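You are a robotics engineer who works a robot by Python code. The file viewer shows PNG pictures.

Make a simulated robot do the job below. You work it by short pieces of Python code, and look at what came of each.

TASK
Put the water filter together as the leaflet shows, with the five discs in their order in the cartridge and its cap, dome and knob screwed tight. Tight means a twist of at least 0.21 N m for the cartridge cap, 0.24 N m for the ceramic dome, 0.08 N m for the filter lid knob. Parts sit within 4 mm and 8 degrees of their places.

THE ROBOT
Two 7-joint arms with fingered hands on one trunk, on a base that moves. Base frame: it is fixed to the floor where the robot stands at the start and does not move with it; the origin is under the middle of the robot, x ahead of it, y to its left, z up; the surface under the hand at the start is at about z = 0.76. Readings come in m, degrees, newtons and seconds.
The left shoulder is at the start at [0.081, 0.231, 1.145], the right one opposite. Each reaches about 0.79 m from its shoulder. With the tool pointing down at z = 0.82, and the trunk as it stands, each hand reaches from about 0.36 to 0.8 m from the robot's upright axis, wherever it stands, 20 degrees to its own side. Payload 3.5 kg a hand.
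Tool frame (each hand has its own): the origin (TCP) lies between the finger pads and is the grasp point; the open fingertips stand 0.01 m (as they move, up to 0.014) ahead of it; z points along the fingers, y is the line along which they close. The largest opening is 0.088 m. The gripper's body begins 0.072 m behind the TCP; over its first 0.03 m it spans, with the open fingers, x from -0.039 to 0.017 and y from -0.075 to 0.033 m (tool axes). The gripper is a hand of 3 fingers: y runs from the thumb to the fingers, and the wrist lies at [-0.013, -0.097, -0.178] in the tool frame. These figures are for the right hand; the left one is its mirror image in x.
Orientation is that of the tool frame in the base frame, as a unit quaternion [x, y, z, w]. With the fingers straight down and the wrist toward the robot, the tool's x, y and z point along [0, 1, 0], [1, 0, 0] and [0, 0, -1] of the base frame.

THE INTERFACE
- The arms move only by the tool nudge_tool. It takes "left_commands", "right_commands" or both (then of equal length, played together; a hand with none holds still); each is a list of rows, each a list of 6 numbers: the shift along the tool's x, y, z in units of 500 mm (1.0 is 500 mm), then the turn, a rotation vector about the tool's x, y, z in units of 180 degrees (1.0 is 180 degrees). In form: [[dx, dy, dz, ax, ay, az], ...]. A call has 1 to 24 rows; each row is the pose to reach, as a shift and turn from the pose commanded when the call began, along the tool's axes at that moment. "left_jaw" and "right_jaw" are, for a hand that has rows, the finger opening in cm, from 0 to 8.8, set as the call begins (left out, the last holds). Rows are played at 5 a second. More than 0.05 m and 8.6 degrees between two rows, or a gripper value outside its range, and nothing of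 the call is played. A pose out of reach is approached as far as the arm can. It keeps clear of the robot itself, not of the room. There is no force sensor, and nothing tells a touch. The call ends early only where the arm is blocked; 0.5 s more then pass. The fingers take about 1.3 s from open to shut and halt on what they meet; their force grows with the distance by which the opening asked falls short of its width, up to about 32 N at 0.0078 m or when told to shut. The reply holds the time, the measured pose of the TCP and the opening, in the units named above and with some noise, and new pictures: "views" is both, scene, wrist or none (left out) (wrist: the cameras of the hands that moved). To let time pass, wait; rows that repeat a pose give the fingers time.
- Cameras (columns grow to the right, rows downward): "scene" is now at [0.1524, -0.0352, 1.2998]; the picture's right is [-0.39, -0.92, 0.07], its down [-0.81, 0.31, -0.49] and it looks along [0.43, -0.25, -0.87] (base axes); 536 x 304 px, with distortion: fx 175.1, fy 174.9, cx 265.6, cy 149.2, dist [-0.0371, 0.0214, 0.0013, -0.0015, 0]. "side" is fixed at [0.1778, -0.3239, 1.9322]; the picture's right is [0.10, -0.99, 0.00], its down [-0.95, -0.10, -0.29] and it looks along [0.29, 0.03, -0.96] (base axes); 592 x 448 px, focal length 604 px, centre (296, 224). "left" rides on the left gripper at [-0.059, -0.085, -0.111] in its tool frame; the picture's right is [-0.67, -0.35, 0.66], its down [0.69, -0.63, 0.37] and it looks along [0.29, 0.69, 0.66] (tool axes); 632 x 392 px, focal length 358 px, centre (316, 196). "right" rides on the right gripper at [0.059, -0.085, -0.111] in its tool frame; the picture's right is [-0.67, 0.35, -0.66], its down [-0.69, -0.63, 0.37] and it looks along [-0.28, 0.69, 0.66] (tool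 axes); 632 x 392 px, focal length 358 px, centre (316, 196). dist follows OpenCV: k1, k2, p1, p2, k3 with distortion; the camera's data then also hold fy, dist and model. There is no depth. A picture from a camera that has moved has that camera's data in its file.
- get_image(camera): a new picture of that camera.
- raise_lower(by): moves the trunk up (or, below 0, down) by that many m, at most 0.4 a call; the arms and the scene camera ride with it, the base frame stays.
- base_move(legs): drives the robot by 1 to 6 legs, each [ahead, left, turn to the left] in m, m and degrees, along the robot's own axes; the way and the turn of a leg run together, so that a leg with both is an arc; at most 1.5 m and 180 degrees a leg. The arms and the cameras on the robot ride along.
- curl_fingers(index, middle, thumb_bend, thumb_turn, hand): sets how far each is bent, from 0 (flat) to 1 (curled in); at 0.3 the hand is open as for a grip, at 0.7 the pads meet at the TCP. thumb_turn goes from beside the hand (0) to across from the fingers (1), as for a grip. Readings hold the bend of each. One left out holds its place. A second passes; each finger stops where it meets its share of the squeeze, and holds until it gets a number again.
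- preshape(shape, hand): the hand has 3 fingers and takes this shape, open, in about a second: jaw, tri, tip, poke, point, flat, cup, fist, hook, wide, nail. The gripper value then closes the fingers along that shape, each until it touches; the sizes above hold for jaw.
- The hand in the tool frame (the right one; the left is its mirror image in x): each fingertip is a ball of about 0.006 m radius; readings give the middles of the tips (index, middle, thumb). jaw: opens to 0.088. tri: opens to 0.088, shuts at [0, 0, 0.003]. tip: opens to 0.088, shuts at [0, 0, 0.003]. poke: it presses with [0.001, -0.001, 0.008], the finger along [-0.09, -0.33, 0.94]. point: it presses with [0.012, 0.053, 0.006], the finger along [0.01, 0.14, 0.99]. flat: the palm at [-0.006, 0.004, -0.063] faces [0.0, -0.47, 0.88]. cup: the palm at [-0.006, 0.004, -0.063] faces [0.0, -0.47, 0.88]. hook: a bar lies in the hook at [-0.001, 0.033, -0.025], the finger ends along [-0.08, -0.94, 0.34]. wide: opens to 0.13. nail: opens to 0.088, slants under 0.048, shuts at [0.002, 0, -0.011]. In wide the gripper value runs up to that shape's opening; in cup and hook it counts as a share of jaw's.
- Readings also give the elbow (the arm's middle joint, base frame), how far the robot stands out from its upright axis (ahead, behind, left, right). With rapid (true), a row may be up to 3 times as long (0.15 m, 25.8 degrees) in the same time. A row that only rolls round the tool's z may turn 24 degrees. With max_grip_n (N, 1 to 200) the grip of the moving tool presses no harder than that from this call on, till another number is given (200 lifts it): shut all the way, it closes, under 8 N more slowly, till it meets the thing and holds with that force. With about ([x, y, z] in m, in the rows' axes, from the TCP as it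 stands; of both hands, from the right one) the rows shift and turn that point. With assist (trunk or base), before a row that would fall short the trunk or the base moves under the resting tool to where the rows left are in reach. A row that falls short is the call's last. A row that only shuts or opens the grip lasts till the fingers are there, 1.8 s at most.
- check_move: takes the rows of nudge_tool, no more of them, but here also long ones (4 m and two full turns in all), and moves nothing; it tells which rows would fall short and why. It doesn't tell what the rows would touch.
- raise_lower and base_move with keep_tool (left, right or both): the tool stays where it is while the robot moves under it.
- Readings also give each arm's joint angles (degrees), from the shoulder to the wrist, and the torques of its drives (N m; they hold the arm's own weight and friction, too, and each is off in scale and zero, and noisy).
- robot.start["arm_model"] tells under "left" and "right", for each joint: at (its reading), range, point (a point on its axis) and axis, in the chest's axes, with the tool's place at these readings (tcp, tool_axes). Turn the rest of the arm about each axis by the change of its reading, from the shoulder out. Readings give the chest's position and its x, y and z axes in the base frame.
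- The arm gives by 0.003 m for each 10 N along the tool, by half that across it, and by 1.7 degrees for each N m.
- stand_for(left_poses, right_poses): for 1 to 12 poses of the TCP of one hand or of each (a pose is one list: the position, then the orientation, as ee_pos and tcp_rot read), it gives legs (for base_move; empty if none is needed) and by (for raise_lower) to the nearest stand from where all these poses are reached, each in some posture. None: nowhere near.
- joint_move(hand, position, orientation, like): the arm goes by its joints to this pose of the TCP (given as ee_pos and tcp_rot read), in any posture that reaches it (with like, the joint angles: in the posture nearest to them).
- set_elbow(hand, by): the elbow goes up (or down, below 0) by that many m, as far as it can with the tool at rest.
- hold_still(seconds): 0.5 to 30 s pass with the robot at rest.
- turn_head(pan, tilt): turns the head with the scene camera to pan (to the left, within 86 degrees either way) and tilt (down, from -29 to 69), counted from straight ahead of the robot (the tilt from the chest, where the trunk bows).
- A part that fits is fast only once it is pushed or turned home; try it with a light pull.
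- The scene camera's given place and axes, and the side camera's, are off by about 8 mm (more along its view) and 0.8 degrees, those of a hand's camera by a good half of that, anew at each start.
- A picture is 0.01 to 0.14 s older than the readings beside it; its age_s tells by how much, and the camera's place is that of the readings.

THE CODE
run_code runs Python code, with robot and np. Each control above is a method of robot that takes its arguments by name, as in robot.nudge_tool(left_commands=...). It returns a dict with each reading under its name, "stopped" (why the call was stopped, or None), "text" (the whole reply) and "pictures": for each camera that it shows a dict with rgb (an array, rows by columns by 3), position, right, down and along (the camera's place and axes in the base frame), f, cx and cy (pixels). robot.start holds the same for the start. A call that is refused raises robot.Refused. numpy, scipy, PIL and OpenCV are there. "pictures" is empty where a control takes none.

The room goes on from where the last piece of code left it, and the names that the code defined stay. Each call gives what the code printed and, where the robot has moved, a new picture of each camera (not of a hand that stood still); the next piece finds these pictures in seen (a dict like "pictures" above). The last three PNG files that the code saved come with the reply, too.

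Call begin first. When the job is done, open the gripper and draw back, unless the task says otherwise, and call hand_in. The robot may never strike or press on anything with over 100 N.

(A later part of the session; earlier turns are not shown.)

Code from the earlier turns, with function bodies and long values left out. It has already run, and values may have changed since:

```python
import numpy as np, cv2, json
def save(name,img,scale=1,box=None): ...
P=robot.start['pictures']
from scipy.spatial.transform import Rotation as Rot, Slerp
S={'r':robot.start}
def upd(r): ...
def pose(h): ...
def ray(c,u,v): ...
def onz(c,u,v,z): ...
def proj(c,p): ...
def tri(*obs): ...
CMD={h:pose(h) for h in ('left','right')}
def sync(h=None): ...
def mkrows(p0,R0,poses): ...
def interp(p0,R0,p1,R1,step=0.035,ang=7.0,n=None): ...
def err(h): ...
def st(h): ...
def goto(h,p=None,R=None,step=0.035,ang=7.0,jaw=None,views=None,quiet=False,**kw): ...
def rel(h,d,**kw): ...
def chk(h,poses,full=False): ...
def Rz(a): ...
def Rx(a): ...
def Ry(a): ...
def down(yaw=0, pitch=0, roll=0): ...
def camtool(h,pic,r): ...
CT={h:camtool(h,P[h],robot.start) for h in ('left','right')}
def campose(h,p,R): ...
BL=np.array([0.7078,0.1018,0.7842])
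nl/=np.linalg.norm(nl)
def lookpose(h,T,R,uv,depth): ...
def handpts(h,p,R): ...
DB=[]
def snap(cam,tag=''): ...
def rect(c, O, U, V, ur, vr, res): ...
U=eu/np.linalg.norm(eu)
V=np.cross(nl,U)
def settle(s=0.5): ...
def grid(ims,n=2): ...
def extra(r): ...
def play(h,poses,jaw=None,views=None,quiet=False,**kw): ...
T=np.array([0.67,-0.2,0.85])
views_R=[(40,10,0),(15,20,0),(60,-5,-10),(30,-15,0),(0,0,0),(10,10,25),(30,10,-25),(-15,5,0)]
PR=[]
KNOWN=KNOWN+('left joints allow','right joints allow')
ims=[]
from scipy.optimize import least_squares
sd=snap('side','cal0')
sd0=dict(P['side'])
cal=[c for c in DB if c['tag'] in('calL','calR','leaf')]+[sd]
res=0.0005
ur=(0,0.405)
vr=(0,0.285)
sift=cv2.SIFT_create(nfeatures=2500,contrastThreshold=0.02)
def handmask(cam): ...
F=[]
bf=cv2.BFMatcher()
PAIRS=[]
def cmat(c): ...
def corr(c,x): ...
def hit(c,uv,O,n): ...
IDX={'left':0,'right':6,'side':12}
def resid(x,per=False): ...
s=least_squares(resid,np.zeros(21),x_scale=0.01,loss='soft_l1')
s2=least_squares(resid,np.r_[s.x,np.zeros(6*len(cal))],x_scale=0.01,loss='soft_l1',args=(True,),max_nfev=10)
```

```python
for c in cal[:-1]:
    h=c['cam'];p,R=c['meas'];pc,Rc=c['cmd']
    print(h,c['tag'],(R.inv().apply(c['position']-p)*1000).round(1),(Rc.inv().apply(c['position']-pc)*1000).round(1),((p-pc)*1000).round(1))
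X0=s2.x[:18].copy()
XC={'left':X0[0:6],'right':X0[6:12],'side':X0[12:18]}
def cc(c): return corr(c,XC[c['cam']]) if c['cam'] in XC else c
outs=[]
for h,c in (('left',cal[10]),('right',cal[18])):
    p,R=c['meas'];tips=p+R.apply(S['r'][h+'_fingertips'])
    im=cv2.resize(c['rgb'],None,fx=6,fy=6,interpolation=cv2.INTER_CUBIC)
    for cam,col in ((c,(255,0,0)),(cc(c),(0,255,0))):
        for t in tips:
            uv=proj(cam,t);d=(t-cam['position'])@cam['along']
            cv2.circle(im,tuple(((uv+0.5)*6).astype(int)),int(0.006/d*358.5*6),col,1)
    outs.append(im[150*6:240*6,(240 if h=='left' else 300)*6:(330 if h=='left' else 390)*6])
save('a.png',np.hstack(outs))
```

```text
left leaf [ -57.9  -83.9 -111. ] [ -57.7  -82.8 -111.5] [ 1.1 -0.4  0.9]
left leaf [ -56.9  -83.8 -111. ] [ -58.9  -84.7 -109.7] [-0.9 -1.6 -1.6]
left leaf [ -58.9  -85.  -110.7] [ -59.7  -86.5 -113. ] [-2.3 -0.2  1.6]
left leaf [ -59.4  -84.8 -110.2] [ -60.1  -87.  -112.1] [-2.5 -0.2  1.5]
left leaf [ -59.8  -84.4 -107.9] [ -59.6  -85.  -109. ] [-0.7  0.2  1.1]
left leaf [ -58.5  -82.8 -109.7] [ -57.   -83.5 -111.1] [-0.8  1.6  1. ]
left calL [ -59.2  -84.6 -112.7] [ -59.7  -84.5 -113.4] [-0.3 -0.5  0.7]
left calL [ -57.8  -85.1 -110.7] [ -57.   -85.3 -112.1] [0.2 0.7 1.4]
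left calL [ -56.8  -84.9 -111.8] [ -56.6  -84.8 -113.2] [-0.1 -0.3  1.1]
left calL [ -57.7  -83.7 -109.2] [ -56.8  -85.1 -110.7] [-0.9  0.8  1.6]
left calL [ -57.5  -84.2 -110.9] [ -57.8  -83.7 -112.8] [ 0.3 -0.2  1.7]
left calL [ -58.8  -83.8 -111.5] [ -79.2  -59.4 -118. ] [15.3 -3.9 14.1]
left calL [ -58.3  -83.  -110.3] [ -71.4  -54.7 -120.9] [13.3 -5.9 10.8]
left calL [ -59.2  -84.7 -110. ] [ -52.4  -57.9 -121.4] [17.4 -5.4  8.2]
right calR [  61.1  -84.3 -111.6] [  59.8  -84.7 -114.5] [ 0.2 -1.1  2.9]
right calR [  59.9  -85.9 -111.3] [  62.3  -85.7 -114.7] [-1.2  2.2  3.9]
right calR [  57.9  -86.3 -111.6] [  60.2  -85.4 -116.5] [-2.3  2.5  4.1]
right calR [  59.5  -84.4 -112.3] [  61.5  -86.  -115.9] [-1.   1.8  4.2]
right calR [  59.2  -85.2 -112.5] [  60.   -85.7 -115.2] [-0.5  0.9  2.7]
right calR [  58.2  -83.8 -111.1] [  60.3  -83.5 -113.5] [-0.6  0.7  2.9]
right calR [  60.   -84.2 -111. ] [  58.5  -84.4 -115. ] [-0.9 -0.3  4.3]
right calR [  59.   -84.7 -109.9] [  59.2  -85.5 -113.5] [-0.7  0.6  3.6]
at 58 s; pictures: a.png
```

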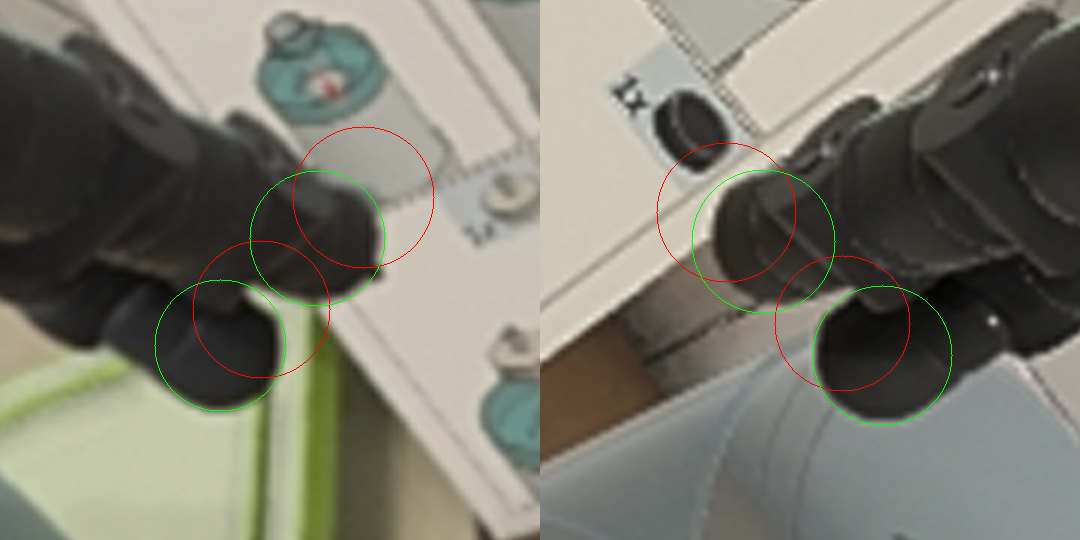

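```python
cal_orig=list(cal)
TN={'left':np.array([-0.0587,-0.0846,-0.111]),'right':np.array([0.0587,-0.0846,-0.111])}
def variant(w):
    out=[]
    for k,c in enumerate(cal_orig):
        if c['cam']=='side': out.append(c);continue
        h=c['cam'];p,R=c['meas'];pc,Rc=c['cmd']
        Rt=Rot.from_matrix(cmat(c)@CT[h][1].T)
        pm=p+Rt.apply(TN[h]); 
        off=np.mean([x['meas'][0]-x['cmd'][0] for x in cal_orig if x['cam']==h and np.linalg.norm(x['meas'][0]-x['cmd'][0])<0.008],0)
        pcm=pc+off+Rt.apply(TN[h]) if np.linalg.norm(p-pc)<0.008 else (pm+c['position'])/2
        d=dict(c);d['position']=w[0]*np.array(c['position'])+w[1]*pm+w[2]*pcm;out.append(d)
    return out
for w in [(1,0,0),(0,1,0),(0,0,1),(.5,.5,0),(.34,.33,.33)]:
    cal=variant(w)
    s=least_squares(resid,s2.x[:21],x_scale=0.01,loss='soft_l1');print(w,np.std(s.fun).round(3),(s.x*1000).round(1))
cal=cal_orig
```

```text
(1, 0, 0) 0.844 [  2.   -4.3  -9.3  -2.6   4.   -2.9  -2.1  -1.9   3.4   4.6   0.1   1.6  -6.   -1.    0.9   0.8   8.9   4.3  -4.2 -14.2 -20.5]
(0, 1, 0) 0.87 [  4.1  -3.9  -8.   -1.3   0.5  -4.4  -3.7  -0.8   4.    7.    1.9   0.9  -6.1   5.4   6.4   6.3   9.    3.7  -5.7 -18.4 -20.7]
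(0, 0, 1) 1.133 [  4.3  -2.7  -8.2  -0.9  -0.6 -10.9  -3.2  -2.2   3.9   7.8   2.4  -6.7  -7.8   3.    7.4   5.6  11.4  -3.8  -0.2 -19.7 -19.3]
(0.5, 0.5, 0) 0.569 [  3.2  -4.   -8.6  -1.7   2.1  -3.7  -2.9  -1.4   3.8   5.7   0.8   1.2  -6.1   2.    3.8   3.4   9.    4.1  -4.9 -16.3 -20.6]
(0.34, 0.33, 0.33) 0.615 [  3.5  -3.6  -8.5  -1.5   1.2  -5.9  -3.   -1.5   3.8   6.5   1.4  -1.1  -6.8   2.5   4.8   4.2   9.8   1.7  -3.5 -17.5 -20.2]
at 58 s; pictures: none, as the robot has not moved
```

```python
cal=variant((.45,.45,.1))
s=least_squares(resid,s2.x[:21],x_scale=0.01,loss='soft_l1');print(np.std(s.fun).round(3),(s.x*1000).round(1))
s3=least_squares(resid,np.r_[s.x,np.zeros(6*len(cal))],x_scale=0.01,loss='soft_l1',args=(True,),max_nfev=10);print(np.std(s3.fun),(s3.x[:21]*1000).round(1))
XC={'left':s3.x[0:6],'right':s3.x[6:12],'side':s3.x[12:18]}
def fix(pic):
    c=dict(pic)
    if c['cam'] in TN:
        h=c['cam'];Rt=Rot.from_matrix(cmat(c)@CT[h][1].T)
        pm=c['meas'][0]+Rt.apply(TN[h])
        if np.linalg.norm(pm-c['position'])<0.006: c['position']=(np.array(c['position'])+pm)/2
        c['tool']=(c['position']-Rt.apply(TN[h]),Rt)
    return cc(c)
RAW=DB
DB=[fix(c) for c in RAW]
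def snap(cam,tag=''):
    pic=dict(robot.get_image(camera=cam)['pictures'][cam]);pic['cam']=cam;pic['tag']=tag
    if cam in CMD: pic['cmd']=CMD[cam]; pic['meas']=pose(cam); pic['tips']=S['r'][cam+'_fingertips']
    pic['id']=len(DB);RAW.append(pic);c=fix(pic);DB.append(c);return c
sync('right')
def look(h,T,R,uv=None,depth=0.28,tag='',zmin=None,go=True):
    if uv is None: uv=(450,170) if h=='left' else (182,170)
    p=lookpose(h,T,R,uv,depth)
    if zmin is not None and p[2]<zmin: print('raise',p);p[2]=zmin
    if not go:
        r=robot.check_move(**{h+'_commands':mkrows(*CMD[h],[(p,R)])});print(p,handpts(h,p,R)[:,2].min().round(3),r['text'].split('\n')[0]);return
    goto(h,p,R);settle();c=snap(h,tag);print('id',c['id']);return c
sd=DB[sd['id']]
for n,(u,v) in dict(base=(760,655),holder=(718,808),lt=(920,370),ut=(1165,388),cap=(976,572),knob=(951,688),lid=(1140,618),collar=(1080,855),green=(896,811),cream=(538,821),yel=(450,808),black=(292,785),dome=(246,652),cart=(408,620),tray=(516,652),washer=(512,546),slid=(383,511),red=(376,410),grate=(504,435),tap=(623,440),cup=(280,500)).items():
    print(n,onz(sd,u/2.5,v/2.5,0.77))
for T,R in [((0.62,-0.47,0.82),down(0,0)),((0.47,-0.53,0.78),down(0,-20)),((0.36,-0.52,0.78),down(-30,-20)),((0.40,-0.30,0.80),down(10,-15))]:
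    look('right',T,R,depth=0.36,go=False)
```

```text
0.559 [  3.3  -3.9  -8.6  -1.6   1.8  -4.3  -2.9  -1.4   3.8   5.9   1.    0.5  -6.4   2.2   4.1   3.6   9.3   3.4  -4.5 -16.7 -20.5]
0.2556445153071792 [  4.4  -3.2  -7.1   0.4   0.8  -4.3  -3.3  -1.4   5.8   6.4  -0.1   1.2  -6.4  -0.4   9.4   2.1   8.8   3.7  -3.5 -14.8 -20. ]
base [ 0.4562 -0.3145  0.77  ]
holder [ 0.3342 -0.2939  0.77  ]
lt [ 0.7115 -0.4241  0.77  ]
ut [ 0.7158 -0.6276  0.77  ]
cap [ 0.541  -0.4796  0.77  ]
knob [ 0.4447 -0.4651  0.77  ]
lid [ 0.5159 -0.6109  0.77  ]
collar [ 0.3259 -0.5694  0.77  ]
green [ 0.3453 -0.4288  0.77  ]
cream [ 0.311  -0.1591  0.77  ]
yel [ 0.3141 -0.0913  0.77  ]
black [0.3196 0.0311 0.77  ]
dome [0.4187 0.0859 0.77  ]
cart [ 0.4569 -0.0358  0.77  ]
tray [ 0.4397 -0.124   0.77  ]
washer [ 0.5256 -0.1086  0.77  ]
slid [ 0.5446 -0.0012  0.77  ]
red [0.6307 0.0191 0.77  ]
grate [ 0.6194 -0.0886  0.77  ]
tap [ 0.6248 -0.186   0.77  ]
cup [0.5455 0.0829 0.77  ]
[ 0.4864 -0.5344  1.0246] 1.016 every row is in reach
[ 0.4144 -0.5944  1.018 ] 0.99 every row is in reach
[ 0.2797 -0.548   1.018 ] 0.99 every row is in reach
[ 0.3362 -0.3766  1.0322] 1.009 every row is in reach
at 58 s; pictures: scene, side
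```

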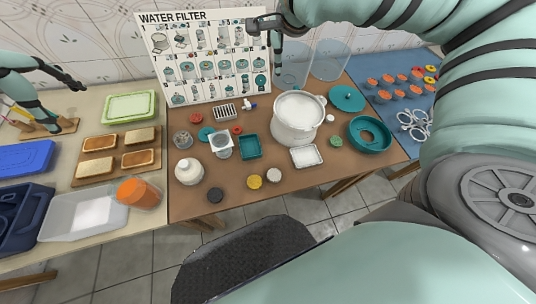

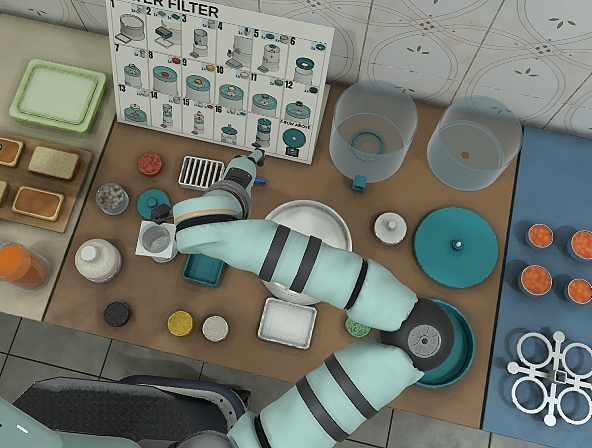

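```python
cs=[]
for T,R,d in [((0.70,-0.44,0.82),down(0,5),0.36),((0.70,-0.60,0.82),down(-20,0),0.36),((0.51,-0.55,0.78),down(-10,-20),0.33),((0.35,-0.55,0.78),down(-30,-20),0.33),((0.42,-0.31,0.82),down(0,-20),0.33),((0.38,-0.30,0.80),down(-10,0),0.30)]:
    cs.append(look('right',T,R,depth=d,zmin=0.96,tag='surv'))
save('a.png',grid([c['rgb'] for c in cs[:2]],1),2);save('b.png',grid([c['rgb'] for c in cs[2:4]],1),2);save('c.png',grid([c['rgb'] for c in cs[4:]],1),2)
```

```text
right p [ 0.5489 -0.5024  1.0103] err mm [-0.2  2.  -1.9] deg [ 0.3  0.1 -0.2] w 0.0877 t 60.8
id 23
right p [ 0.5511 -0.6151  1.0237] err mm [-1.3 -0.3 -0.9] deg [ 0.3  0.2 -0.2] w 0.0877 t 62.6
id 24
right p [ 0.4519 -0.6049  0.9878] err mm [-0.3 -0.2  0.9] deg [ 0.1  0.  -0.1] w 0.0877 t 64.4
id 25
right p [ 0.2772 -0.5802  0.988 ] err mm [0.2 1.5 1.1] deg [-0.  -0.1 -0.3] w 0.0877 t 66.8
id 26
right p [ 0.373  -0.3733  1.0262] err mm [ 0.4  0.6 -0.7] deg [ 0.1 -0.  -0.1] w 0.0877 t 69.9
id 27
raise [ 0.2735 -0.3456  0.9519]
NOTE ['right hand out of reach, approached as far as the arm can: row 3 (row 3: joint 2, 4 at its end (1 is at the shoulder); short by 0.033 m and 6.0 degrees)']
STOPPED None
right p [ 0.325  -0.3598  0.9924] err mm [0. 0. 0.] deg [0. 0. 0.] w 0.0877 t 72.0
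id 28
at 73 s; pictures: scene, right, side, a.png, b.png, c.png
```

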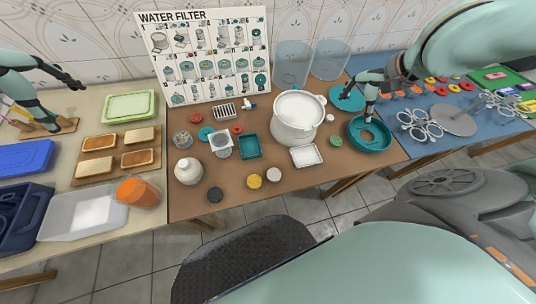

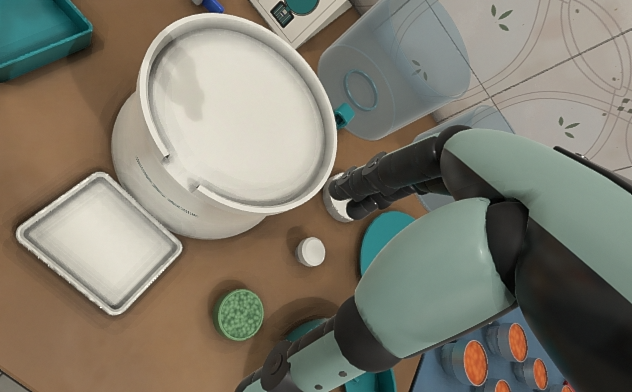

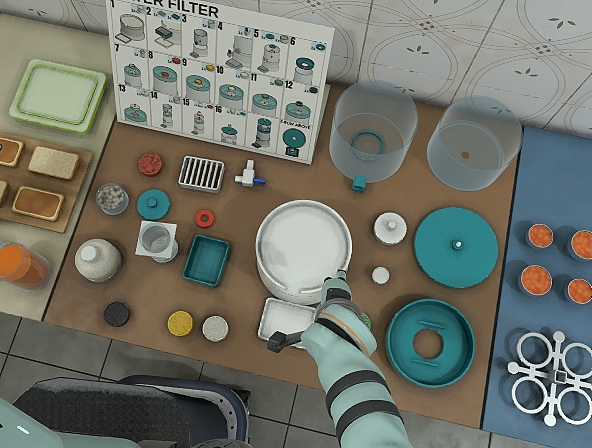

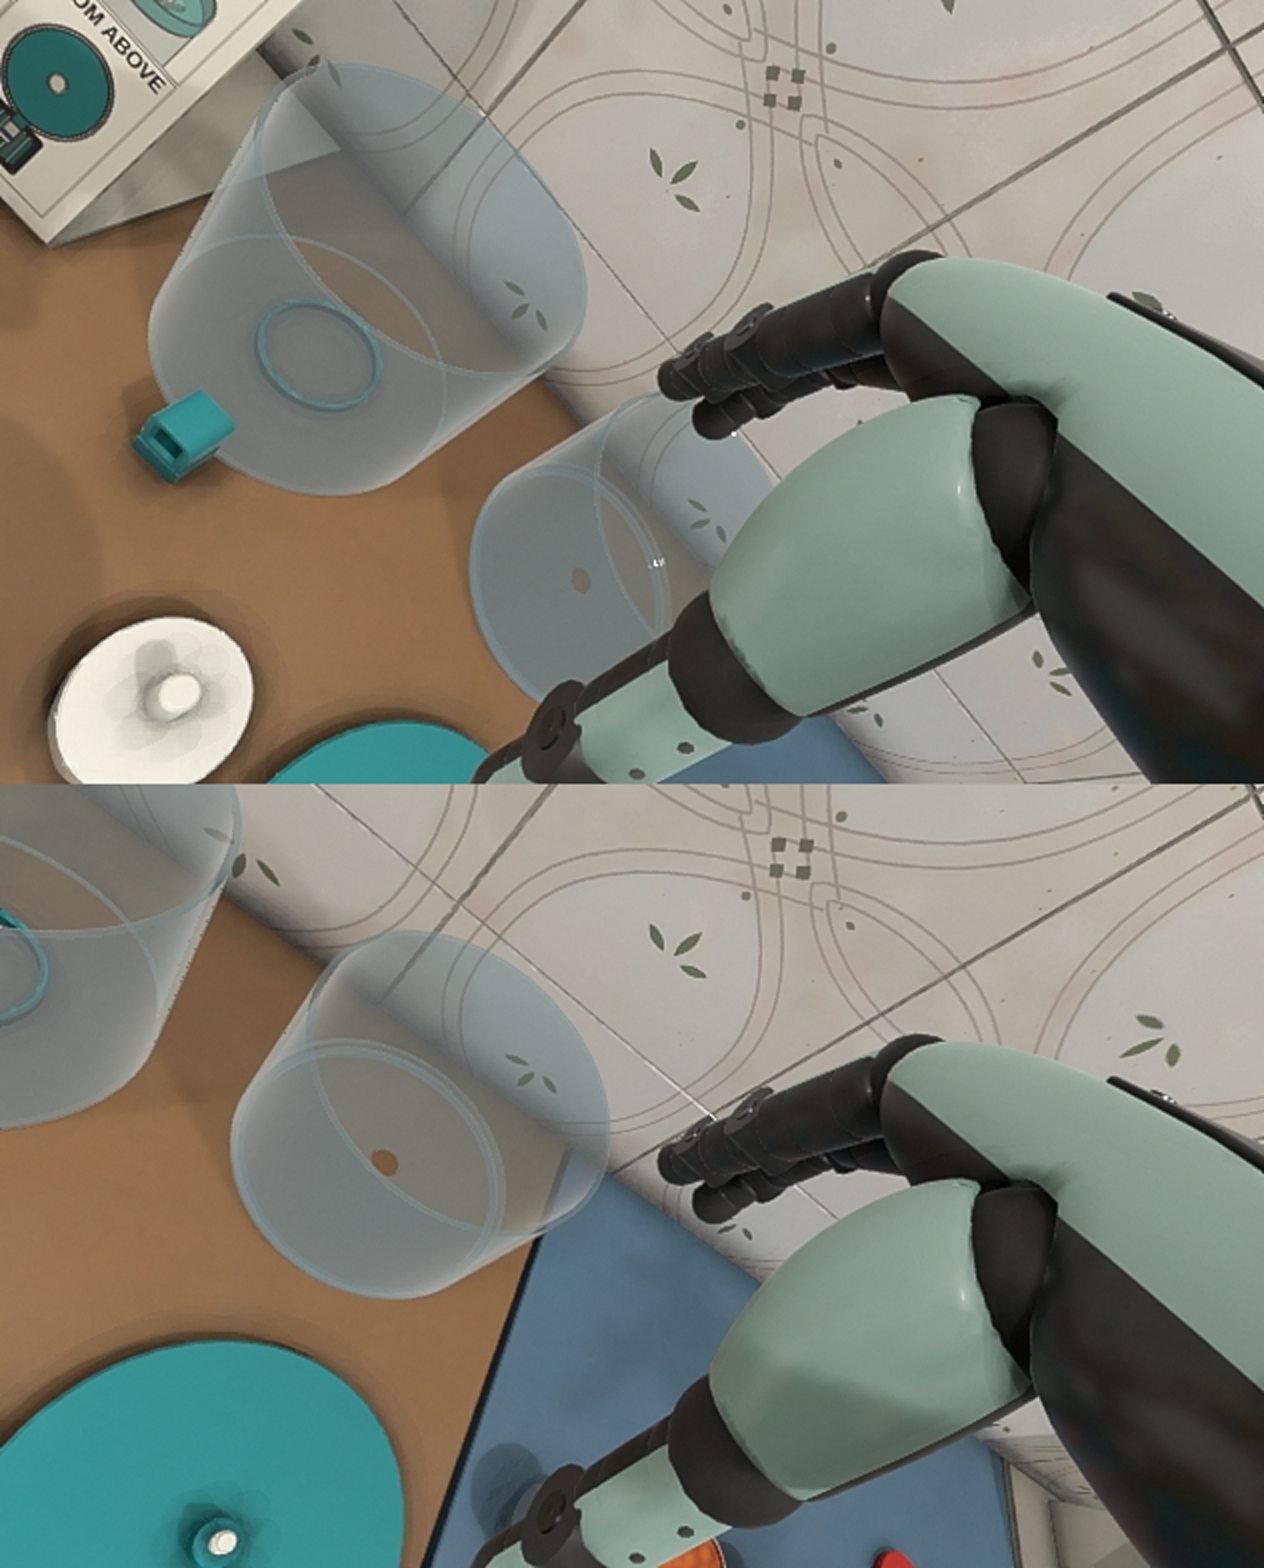

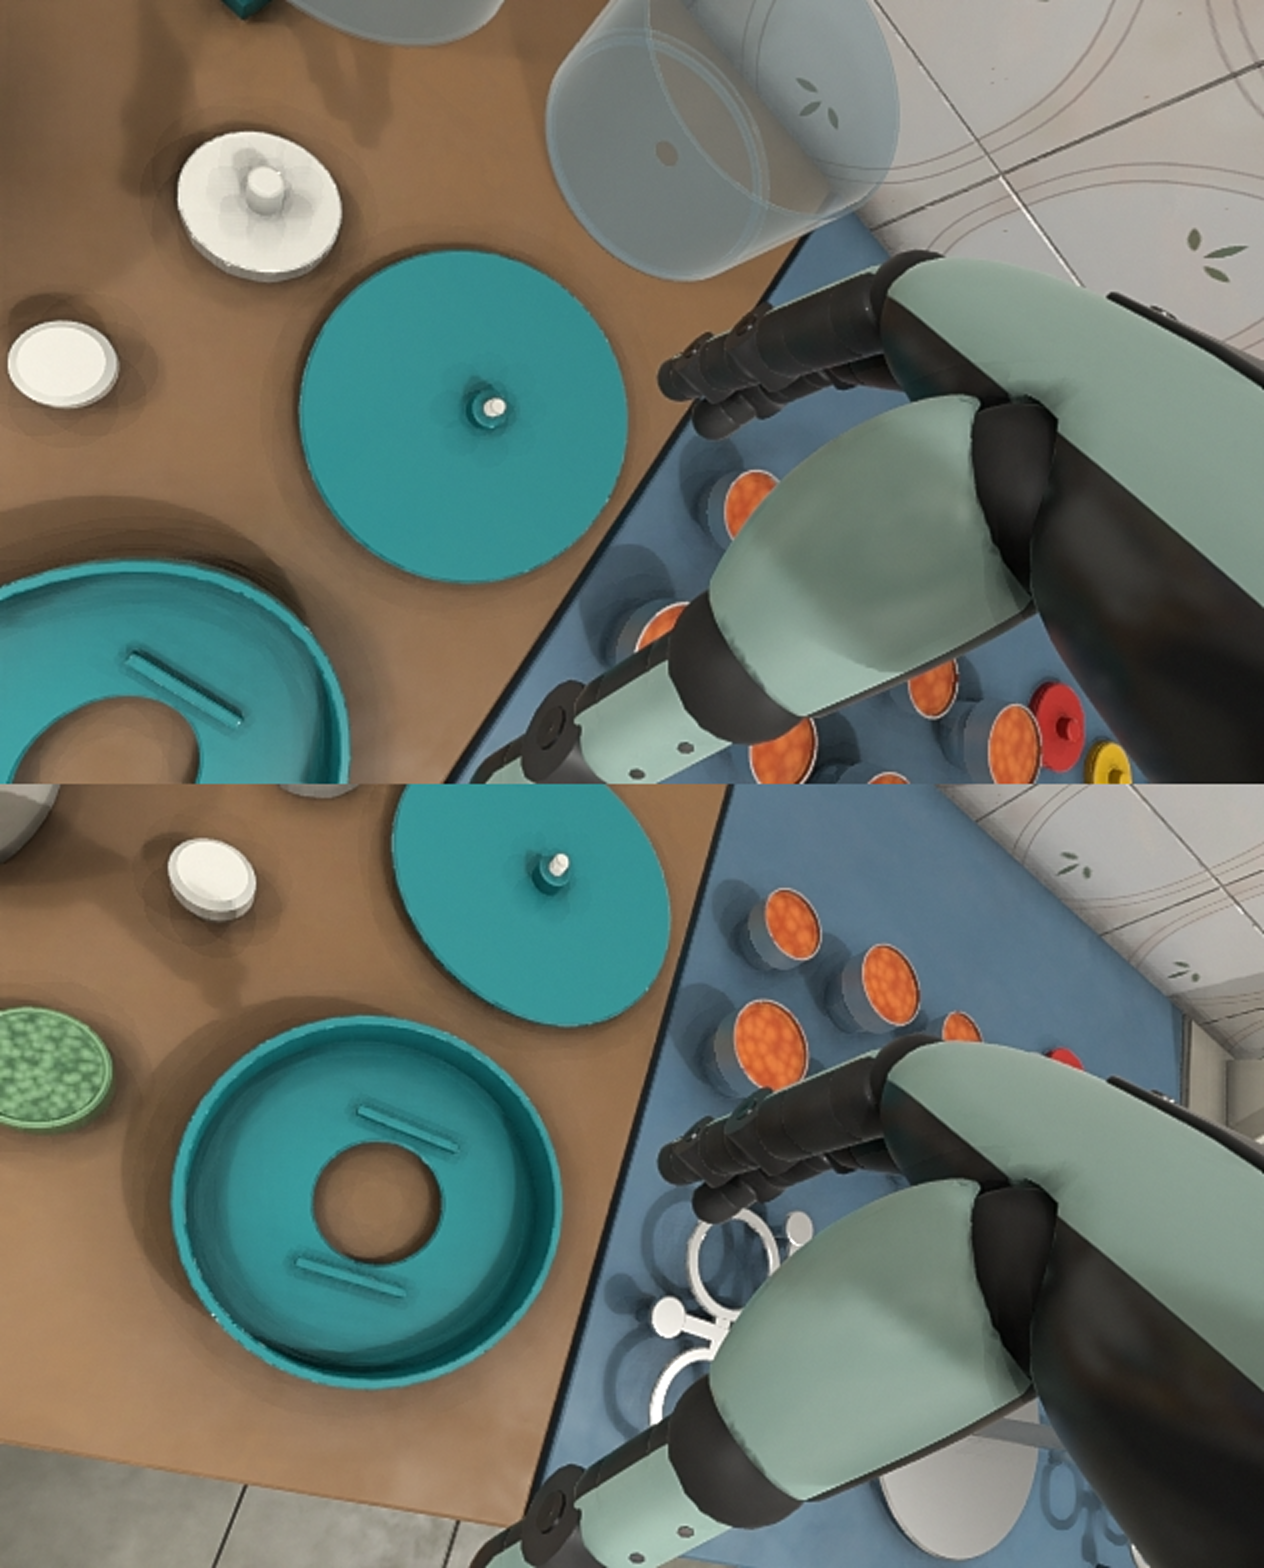

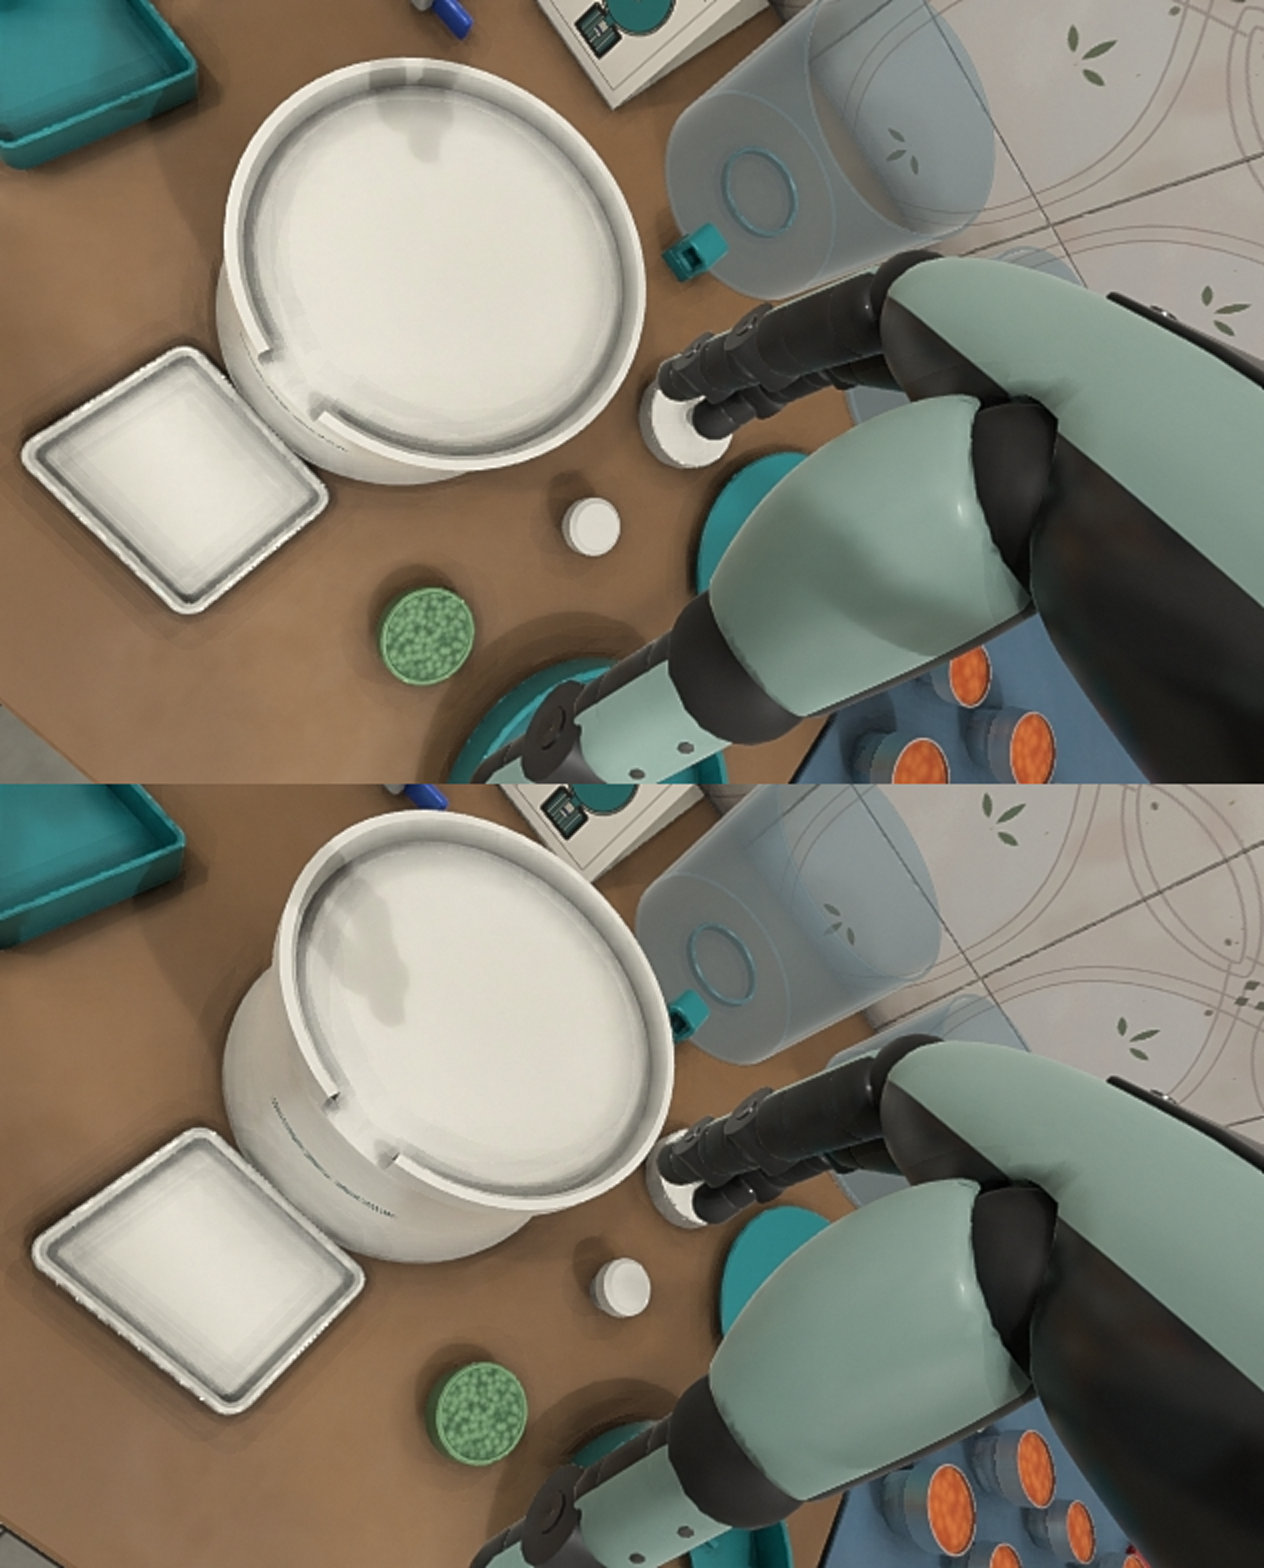

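```python
goto('right',[0.42,-0.45,1.08],down(0,0))
cs=[]
for T,R,d in [((0.47,-0.08,0.78),down(-20,-20),0.30),((0.46,0.06,0.79),down(-10,-15),0.30),((0.33,-0.08,0.77),down(-50,-25),0.30),((0.60,-0.13,0.77),down(-20,-10),0.27)]:
    cs.append(look('left',T,R,depth=d,zmin=0.95,tag='surv'))
save('a.png',grid([c['rgb'] for c in cs[:2]],1),2);save('b.png',grid([c['rgb'] for c in cs[2:4]],1),2)
r=upd(robot.turn_head(pan=-70,tilt=65));save('c.png',r['pictures']['scene']['rgb'],2)
```

```text
right p [ 0.4192 -0.45    1.0823] err mm [-0.8  0.   2.3] deg [ 0.1  0.1 -0.3] w 0.0877 t 74.1
left p [ 0.454  -0.0066  0.9595] err mm [ 0.7 -0.   1.9] deg [ 0.2  0.2 -0.1] w 0.0878 t 76.6
id 29
left p [0.4153 0.132  0.9643] err mm [-0.5 -0.1  0.9] deg [-0.   0.  -0.1] w 0.0878 t 78.6
id 30
left p [ 0.3635 -0.0217  0.951 ] err mm [ 1.2 -1.6  0.5] deg [0.3 0.2 0.2] w 0.0878 t 80.7
id 31
raise [ 0.5674 -0.0512  0.9086]
left p [ 0.5688 -0.0503  0.9502] err mm [1.4 0.9 0.2] deg [ 0.2  0.2 -0. ] w 0.0878 t 82.8
id 32
at 85 s; pictures: scene, right, left, side, a.png, b.png, c.png
```

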